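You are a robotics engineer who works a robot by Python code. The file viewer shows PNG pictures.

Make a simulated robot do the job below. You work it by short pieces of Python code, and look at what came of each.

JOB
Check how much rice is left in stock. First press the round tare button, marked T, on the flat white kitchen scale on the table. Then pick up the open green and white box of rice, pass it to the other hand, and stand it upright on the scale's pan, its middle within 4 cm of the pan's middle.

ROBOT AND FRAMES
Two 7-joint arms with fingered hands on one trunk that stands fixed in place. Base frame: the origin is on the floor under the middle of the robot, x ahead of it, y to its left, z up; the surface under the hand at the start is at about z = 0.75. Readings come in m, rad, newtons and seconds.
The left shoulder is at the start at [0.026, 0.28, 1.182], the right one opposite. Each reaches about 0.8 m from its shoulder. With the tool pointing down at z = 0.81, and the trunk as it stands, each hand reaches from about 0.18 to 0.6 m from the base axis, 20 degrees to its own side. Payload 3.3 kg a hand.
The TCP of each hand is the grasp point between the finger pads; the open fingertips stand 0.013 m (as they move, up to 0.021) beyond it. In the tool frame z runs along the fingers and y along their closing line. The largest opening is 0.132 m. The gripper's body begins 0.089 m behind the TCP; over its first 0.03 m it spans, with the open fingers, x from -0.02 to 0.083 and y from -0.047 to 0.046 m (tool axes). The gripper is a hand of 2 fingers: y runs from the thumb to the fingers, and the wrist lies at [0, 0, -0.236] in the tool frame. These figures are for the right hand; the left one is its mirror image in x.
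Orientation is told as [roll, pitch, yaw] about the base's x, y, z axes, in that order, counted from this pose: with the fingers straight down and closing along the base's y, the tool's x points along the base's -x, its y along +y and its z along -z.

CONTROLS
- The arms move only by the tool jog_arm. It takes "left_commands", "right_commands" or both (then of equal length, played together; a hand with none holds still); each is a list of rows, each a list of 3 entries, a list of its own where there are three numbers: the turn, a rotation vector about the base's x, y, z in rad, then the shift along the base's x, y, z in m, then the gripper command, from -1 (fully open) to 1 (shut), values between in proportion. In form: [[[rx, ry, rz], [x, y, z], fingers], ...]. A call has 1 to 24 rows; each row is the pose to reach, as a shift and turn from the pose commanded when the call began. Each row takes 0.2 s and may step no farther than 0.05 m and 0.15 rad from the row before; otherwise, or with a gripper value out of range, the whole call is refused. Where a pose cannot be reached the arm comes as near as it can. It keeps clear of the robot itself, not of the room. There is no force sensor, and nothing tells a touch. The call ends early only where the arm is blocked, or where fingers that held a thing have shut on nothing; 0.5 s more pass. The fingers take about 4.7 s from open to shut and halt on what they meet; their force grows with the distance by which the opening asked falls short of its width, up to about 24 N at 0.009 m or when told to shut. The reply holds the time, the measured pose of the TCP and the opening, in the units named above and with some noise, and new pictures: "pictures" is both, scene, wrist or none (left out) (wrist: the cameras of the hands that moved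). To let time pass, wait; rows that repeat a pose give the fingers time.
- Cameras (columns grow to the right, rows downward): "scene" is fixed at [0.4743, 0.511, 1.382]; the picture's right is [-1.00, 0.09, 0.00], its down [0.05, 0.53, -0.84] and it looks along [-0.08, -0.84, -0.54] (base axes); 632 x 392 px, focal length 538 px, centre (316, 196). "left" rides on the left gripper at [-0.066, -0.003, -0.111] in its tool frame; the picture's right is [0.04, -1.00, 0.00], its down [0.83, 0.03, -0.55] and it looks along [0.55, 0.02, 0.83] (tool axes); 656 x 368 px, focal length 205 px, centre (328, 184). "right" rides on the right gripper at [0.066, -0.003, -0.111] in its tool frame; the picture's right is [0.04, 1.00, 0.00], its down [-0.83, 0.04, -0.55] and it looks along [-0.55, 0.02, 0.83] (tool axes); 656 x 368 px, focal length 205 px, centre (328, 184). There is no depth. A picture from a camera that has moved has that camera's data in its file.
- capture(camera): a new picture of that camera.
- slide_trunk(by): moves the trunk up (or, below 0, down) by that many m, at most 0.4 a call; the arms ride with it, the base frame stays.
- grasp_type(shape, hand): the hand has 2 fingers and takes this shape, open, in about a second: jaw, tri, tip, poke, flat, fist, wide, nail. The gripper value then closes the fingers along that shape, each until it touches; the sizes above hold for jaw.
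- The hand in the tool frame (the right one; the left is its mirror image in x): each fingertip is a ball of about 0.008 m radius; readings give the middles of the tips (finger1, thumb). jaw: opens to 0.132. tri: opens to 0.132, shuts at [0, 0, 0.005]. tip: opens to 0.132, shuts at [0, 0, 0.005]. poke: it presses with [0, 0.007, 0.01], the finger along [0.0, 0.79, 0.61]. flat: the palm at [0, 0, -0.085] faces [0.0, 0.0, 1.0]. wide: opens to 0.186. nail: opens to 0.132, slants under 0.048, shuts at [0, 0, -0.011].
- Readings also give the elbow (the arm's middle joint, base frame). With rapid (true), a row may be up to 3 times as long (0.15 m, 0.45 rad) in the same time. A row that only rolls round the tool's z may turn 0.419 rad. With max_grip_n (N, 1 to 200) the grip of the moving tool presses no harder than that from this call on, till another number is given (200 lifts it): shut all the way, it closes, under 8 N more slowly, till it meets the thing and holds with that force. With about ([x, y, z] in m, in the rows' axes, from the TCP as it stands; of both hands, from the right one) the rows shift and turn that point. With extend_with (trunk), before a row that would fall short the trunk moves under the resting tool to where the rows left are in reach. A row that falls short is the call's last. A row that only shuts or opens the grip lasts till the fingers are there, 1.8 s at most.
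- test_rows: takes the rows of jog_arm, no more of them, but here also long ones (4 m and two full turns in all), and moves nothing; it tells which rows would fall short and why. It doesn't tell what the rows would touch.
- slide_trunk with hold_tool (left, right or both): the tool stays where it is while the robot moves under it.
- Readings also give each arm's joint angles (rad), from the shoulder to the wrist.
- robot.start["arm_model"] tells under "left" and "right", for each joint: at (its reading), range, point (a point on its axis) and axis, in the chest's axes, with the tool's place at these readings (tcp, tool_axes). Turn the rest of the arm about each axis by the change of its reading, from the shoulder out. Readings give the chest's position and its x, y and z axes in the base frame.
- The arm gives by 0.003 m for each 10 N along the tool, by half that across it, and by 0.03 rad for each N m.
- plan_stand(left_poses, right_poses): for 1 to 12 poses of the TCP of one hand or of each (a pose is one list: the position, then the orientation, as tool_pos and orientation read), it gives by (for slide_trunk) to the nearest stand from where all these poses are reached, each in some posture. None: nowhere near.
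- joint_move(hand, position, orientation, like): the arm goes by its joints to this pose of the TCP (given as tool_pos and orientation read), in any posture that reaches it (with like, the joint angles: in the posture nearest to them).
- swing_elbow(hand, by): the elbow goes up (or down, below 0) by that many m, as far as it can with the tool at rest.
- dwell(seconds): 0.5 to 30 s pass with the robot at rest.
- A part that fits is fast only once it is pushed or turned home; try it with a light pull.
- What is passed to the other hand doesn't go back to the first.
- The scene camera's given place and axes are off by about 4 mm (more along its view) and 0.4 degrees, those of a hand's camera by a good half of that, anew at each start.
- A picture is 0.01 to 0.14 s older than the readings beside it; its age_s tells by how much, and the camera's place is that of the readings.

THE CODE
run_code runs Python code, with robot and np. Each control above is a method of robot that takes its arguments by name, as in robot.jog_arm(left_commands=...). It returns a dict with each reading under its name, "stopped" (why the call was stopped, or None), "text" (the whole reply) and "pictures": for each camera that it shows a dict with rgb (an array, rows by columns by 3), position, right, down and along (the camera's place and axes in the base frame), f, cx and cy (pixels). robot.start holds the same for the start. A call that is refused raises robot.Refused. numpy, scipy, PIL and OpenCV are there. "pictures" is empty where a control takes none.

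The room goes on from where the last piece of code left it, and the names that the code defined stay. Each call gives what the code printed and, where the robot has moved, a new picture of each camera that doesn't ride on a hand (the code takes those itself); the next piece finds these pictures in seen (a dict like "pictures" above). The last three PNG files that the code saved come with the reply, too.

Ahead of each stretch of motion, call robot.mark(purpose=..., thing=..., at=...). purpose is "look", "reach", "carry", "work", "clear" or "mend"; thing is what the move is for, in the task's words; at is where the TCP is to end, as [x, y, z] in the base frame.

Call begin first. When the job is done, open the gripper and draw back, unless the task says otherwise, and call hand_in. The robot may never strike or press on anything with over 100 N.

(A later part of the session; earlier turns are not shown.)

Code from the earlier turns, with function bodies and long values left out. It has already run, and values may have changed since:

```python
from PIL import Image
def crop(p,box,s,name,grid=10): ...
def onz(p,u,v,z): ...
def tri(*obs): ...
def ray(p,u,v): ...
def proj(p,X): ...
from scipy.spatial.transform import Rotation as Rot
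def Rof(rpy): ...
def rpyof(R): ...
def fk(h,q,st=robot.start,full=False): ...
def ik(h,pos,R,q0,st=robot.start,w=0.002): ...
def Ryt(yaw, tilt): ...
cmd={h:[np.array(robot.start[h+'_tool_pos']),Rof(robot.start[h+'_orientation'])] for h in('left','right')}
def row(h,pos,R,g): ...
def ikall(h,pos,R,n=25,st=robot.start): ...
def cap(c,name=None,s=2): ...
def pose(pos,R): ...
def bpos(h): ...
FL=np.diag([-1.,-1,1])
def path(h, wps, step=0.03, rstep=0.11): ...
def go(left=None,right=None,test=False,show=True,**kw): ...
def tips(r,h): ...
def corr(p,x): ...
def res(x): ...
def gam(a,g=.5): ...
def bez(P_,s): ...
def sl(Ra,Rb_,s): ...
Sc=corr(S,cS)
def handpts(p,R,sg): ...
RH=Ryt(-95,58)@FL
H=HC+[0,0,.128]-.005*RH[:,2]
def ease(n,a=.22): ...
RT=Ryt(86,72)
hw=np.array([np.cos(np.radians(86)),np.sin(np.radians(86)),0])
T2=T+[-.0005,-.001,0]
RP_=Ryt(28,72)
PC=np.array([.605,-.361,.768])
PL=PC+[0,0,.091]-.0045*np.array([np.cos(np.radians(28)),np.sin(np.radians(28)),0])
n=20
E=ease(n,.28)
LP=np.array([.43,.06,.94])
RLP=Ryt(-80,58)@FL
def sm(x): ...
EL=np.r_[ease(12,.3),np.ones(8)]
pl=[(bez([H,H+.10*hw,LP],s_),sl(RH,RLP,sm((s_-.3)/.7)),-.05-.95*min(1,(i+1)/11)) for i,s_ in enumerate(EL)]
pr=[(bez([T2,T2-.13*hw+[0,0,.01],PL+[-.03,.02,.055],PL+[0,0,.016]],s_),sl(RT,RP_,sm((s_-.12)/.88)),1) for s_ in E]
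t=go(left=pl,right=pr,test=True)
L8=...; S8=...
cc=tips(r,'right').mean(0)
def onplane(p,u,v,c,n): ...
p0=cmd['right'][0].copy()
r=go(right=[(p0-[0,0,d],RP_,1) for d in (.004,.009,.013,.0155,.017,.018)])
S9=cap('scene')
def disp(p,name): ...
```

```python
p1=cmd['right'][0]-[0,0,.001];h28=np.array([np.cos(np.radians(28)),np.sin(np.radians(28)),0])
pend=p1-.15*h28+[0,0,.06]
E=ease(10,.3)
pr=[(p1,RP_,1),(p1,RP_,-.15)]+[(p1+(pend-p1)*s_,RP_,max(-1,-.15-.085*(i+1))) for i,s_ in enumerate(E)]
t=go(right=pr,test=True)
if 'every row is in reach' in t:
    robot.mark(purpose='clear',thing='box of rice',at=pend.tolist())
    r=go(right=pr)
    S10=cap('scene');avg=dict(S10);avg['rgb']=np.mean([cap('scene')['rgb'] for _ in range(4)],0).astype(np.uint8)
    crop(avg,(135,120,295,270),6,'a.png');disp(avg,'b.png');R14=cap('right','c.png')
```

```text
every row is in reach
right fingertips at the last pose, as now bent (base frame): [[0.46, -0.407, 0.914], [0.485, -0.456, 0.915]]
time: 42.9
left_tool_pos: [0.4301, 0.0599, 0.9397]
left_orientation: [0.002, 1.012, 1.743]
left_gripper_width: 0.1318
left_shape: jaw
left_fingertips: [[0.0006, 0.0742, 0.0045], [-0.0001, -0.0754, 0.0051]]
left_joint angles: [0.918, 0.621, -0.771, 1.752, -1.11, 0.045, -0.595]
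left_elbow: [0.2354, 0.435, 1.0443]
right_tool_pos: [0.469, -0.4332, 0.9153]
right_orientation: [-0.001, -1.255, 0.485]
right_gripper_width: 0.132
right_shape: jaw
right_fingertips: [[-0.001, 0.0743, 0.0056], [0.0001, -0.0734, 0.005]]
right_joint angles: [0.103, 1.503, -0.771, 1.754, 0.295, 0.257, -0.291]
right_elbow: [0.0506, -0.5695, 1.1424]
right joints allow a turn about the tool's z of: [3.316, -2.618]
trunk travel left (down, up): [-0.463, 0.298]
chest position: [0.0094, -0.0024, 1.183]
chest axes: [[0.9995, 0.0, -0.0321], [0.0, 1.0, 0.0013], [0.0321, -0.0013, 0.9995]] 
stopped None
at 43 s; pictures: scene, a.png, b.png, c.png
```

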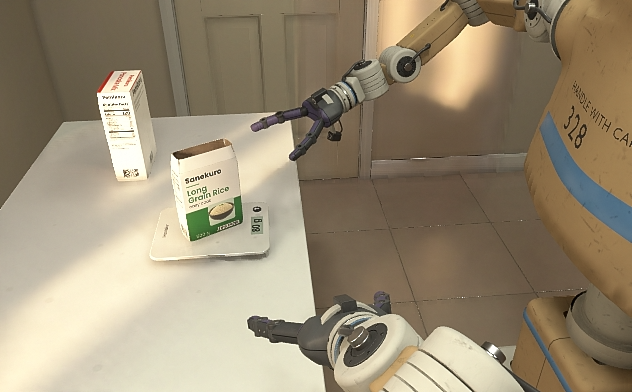

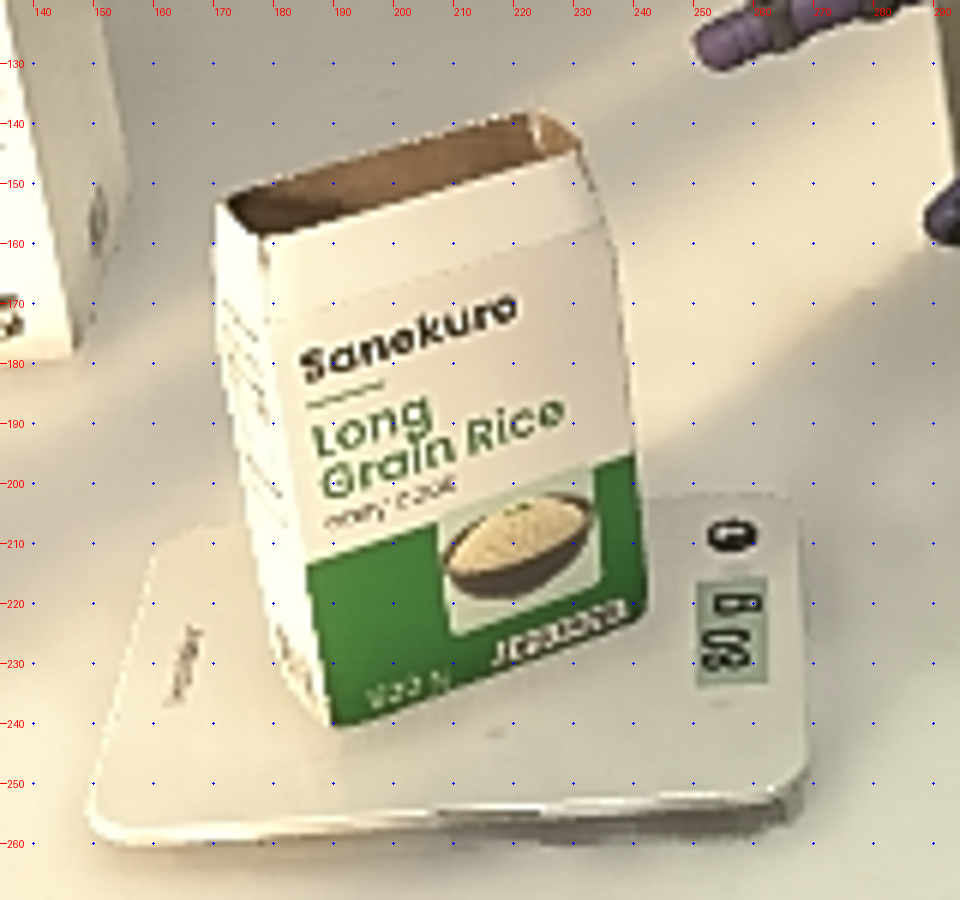

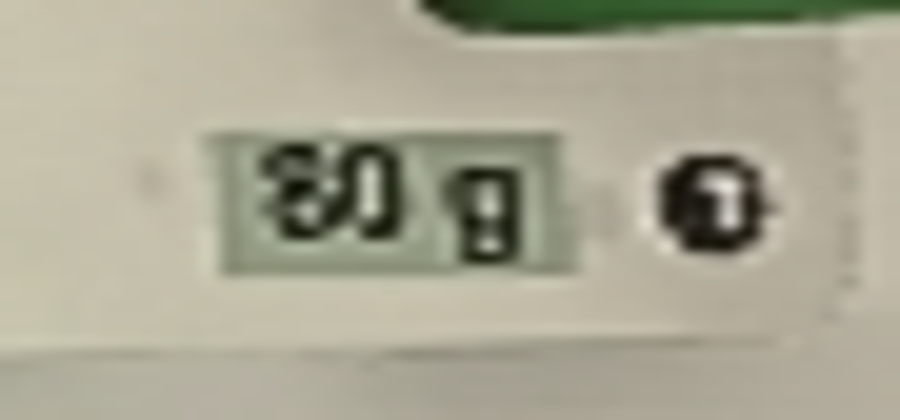

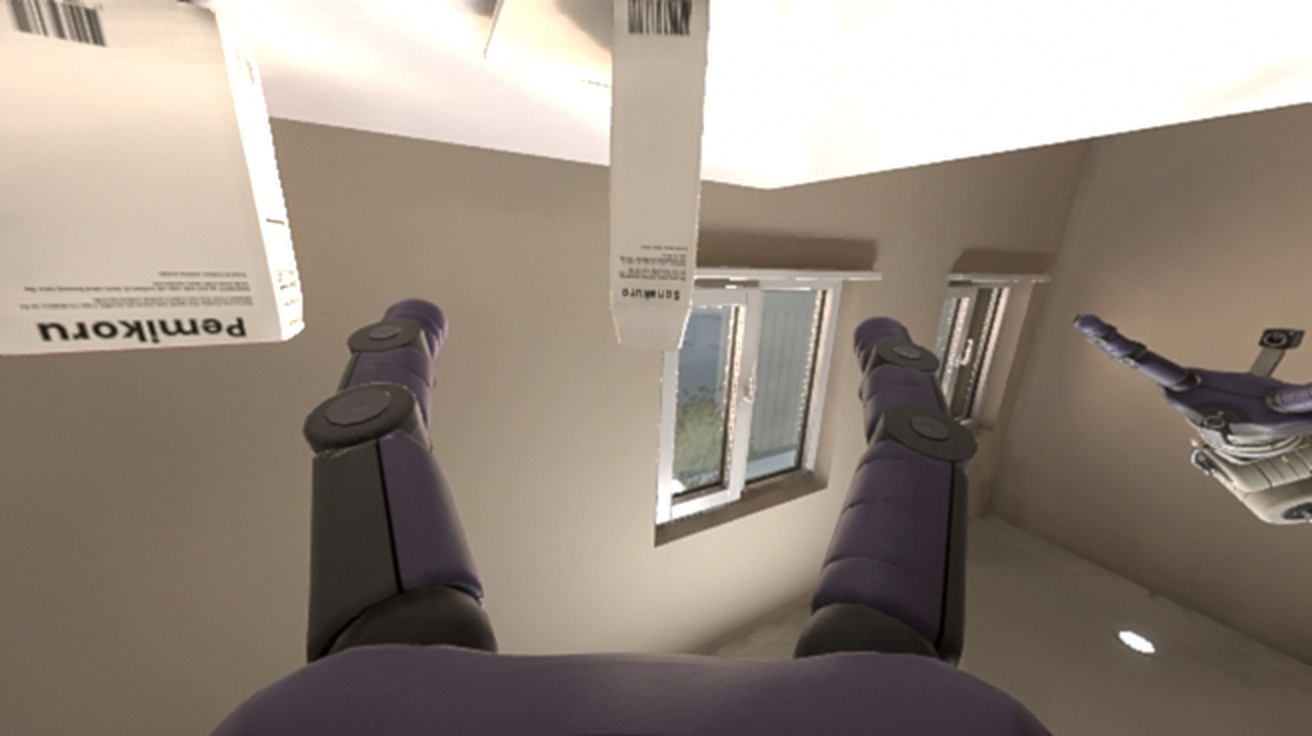

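```python
a,b=onz(Sc,189.7,241,.768),onz(Sc,242.2,222.3,.768);w=(a-b)/np.linalg.norm(a-b);mid=(a+b)/2-.022*np.array([-w[1],w[0],0])
pan=np.mean([onz(Sc,*q,.768) for q in [(267.5,201.5),(269,250.5),(147.5,258),(161,207)]],0)
print(mid,pan,np.linalg.norm(mid-pan),np.linalg.norm(a-b))
import cv2
av=np.mean([cap('scene')['rgb'] for _ in range(12)],0).astype(np.uint8)
M=cv2.getPerspectiveTransform(np.float32([(250.4,234),(250.6,216.5),(262.4,215.7),(262.5,233.2)]),np.float32([(10,10),(160,10),(160,70),(10,70)]))
Image.fromarray(np.vstack([cv2.warpPerspective(x,M,(170,80),flags=cv2.INTER_LINEAR) for x in (av,S9['rgb'],S8['rgb'])])).resize((340,480),Image.BILINEAR).save('a.png')
print(np.rot90(av[222:234,250:262].mean(2),-1).astype(int))
```

```text
[ 0.6003 -0.367   0.768 ] [ 0.5998 -0.3615  0.768 ] 0.0054373935485593685 0.1106064746075664
[[180 180 181 183 181 181 197 189 190 188 185 185]
 [132 136 146 146 145 141 141 138 135 127 122 122]
 [138 151 105  25  33 171  67  26  80 146 134 131]
 [138 156  51  91  61 125  29 126  30 157 141 144]
 [136 154  72  90  94 112  36 192  36 157 149 109]
 [135 153 157  23  30 169  43 189  33 142 156  74]
 [136 152 118  30  88  82  36 189  34 126 158  78]
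 [137 152  91  87 169  39  51 194  37 120 156 106]
 [136 149 136  34 119  35 104  82  21 144 154 146]
 [136 146 162  41  32 115 174  37  52 159 148 164]
 [135 144 151 161 164 158 155 159 158 148 144 161]
 [135 143 144 145 145 144 144 144 144 142 143 156]]
at 43 s; pictures: a.png
```

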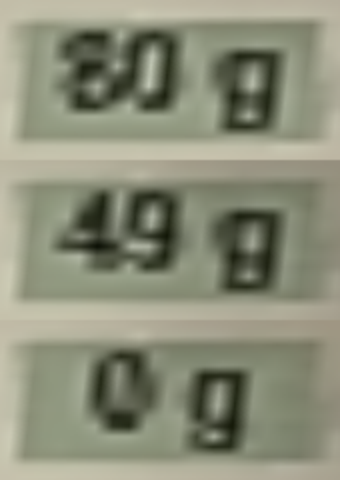

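Request:
hand_in()

```text
Handed in.
```

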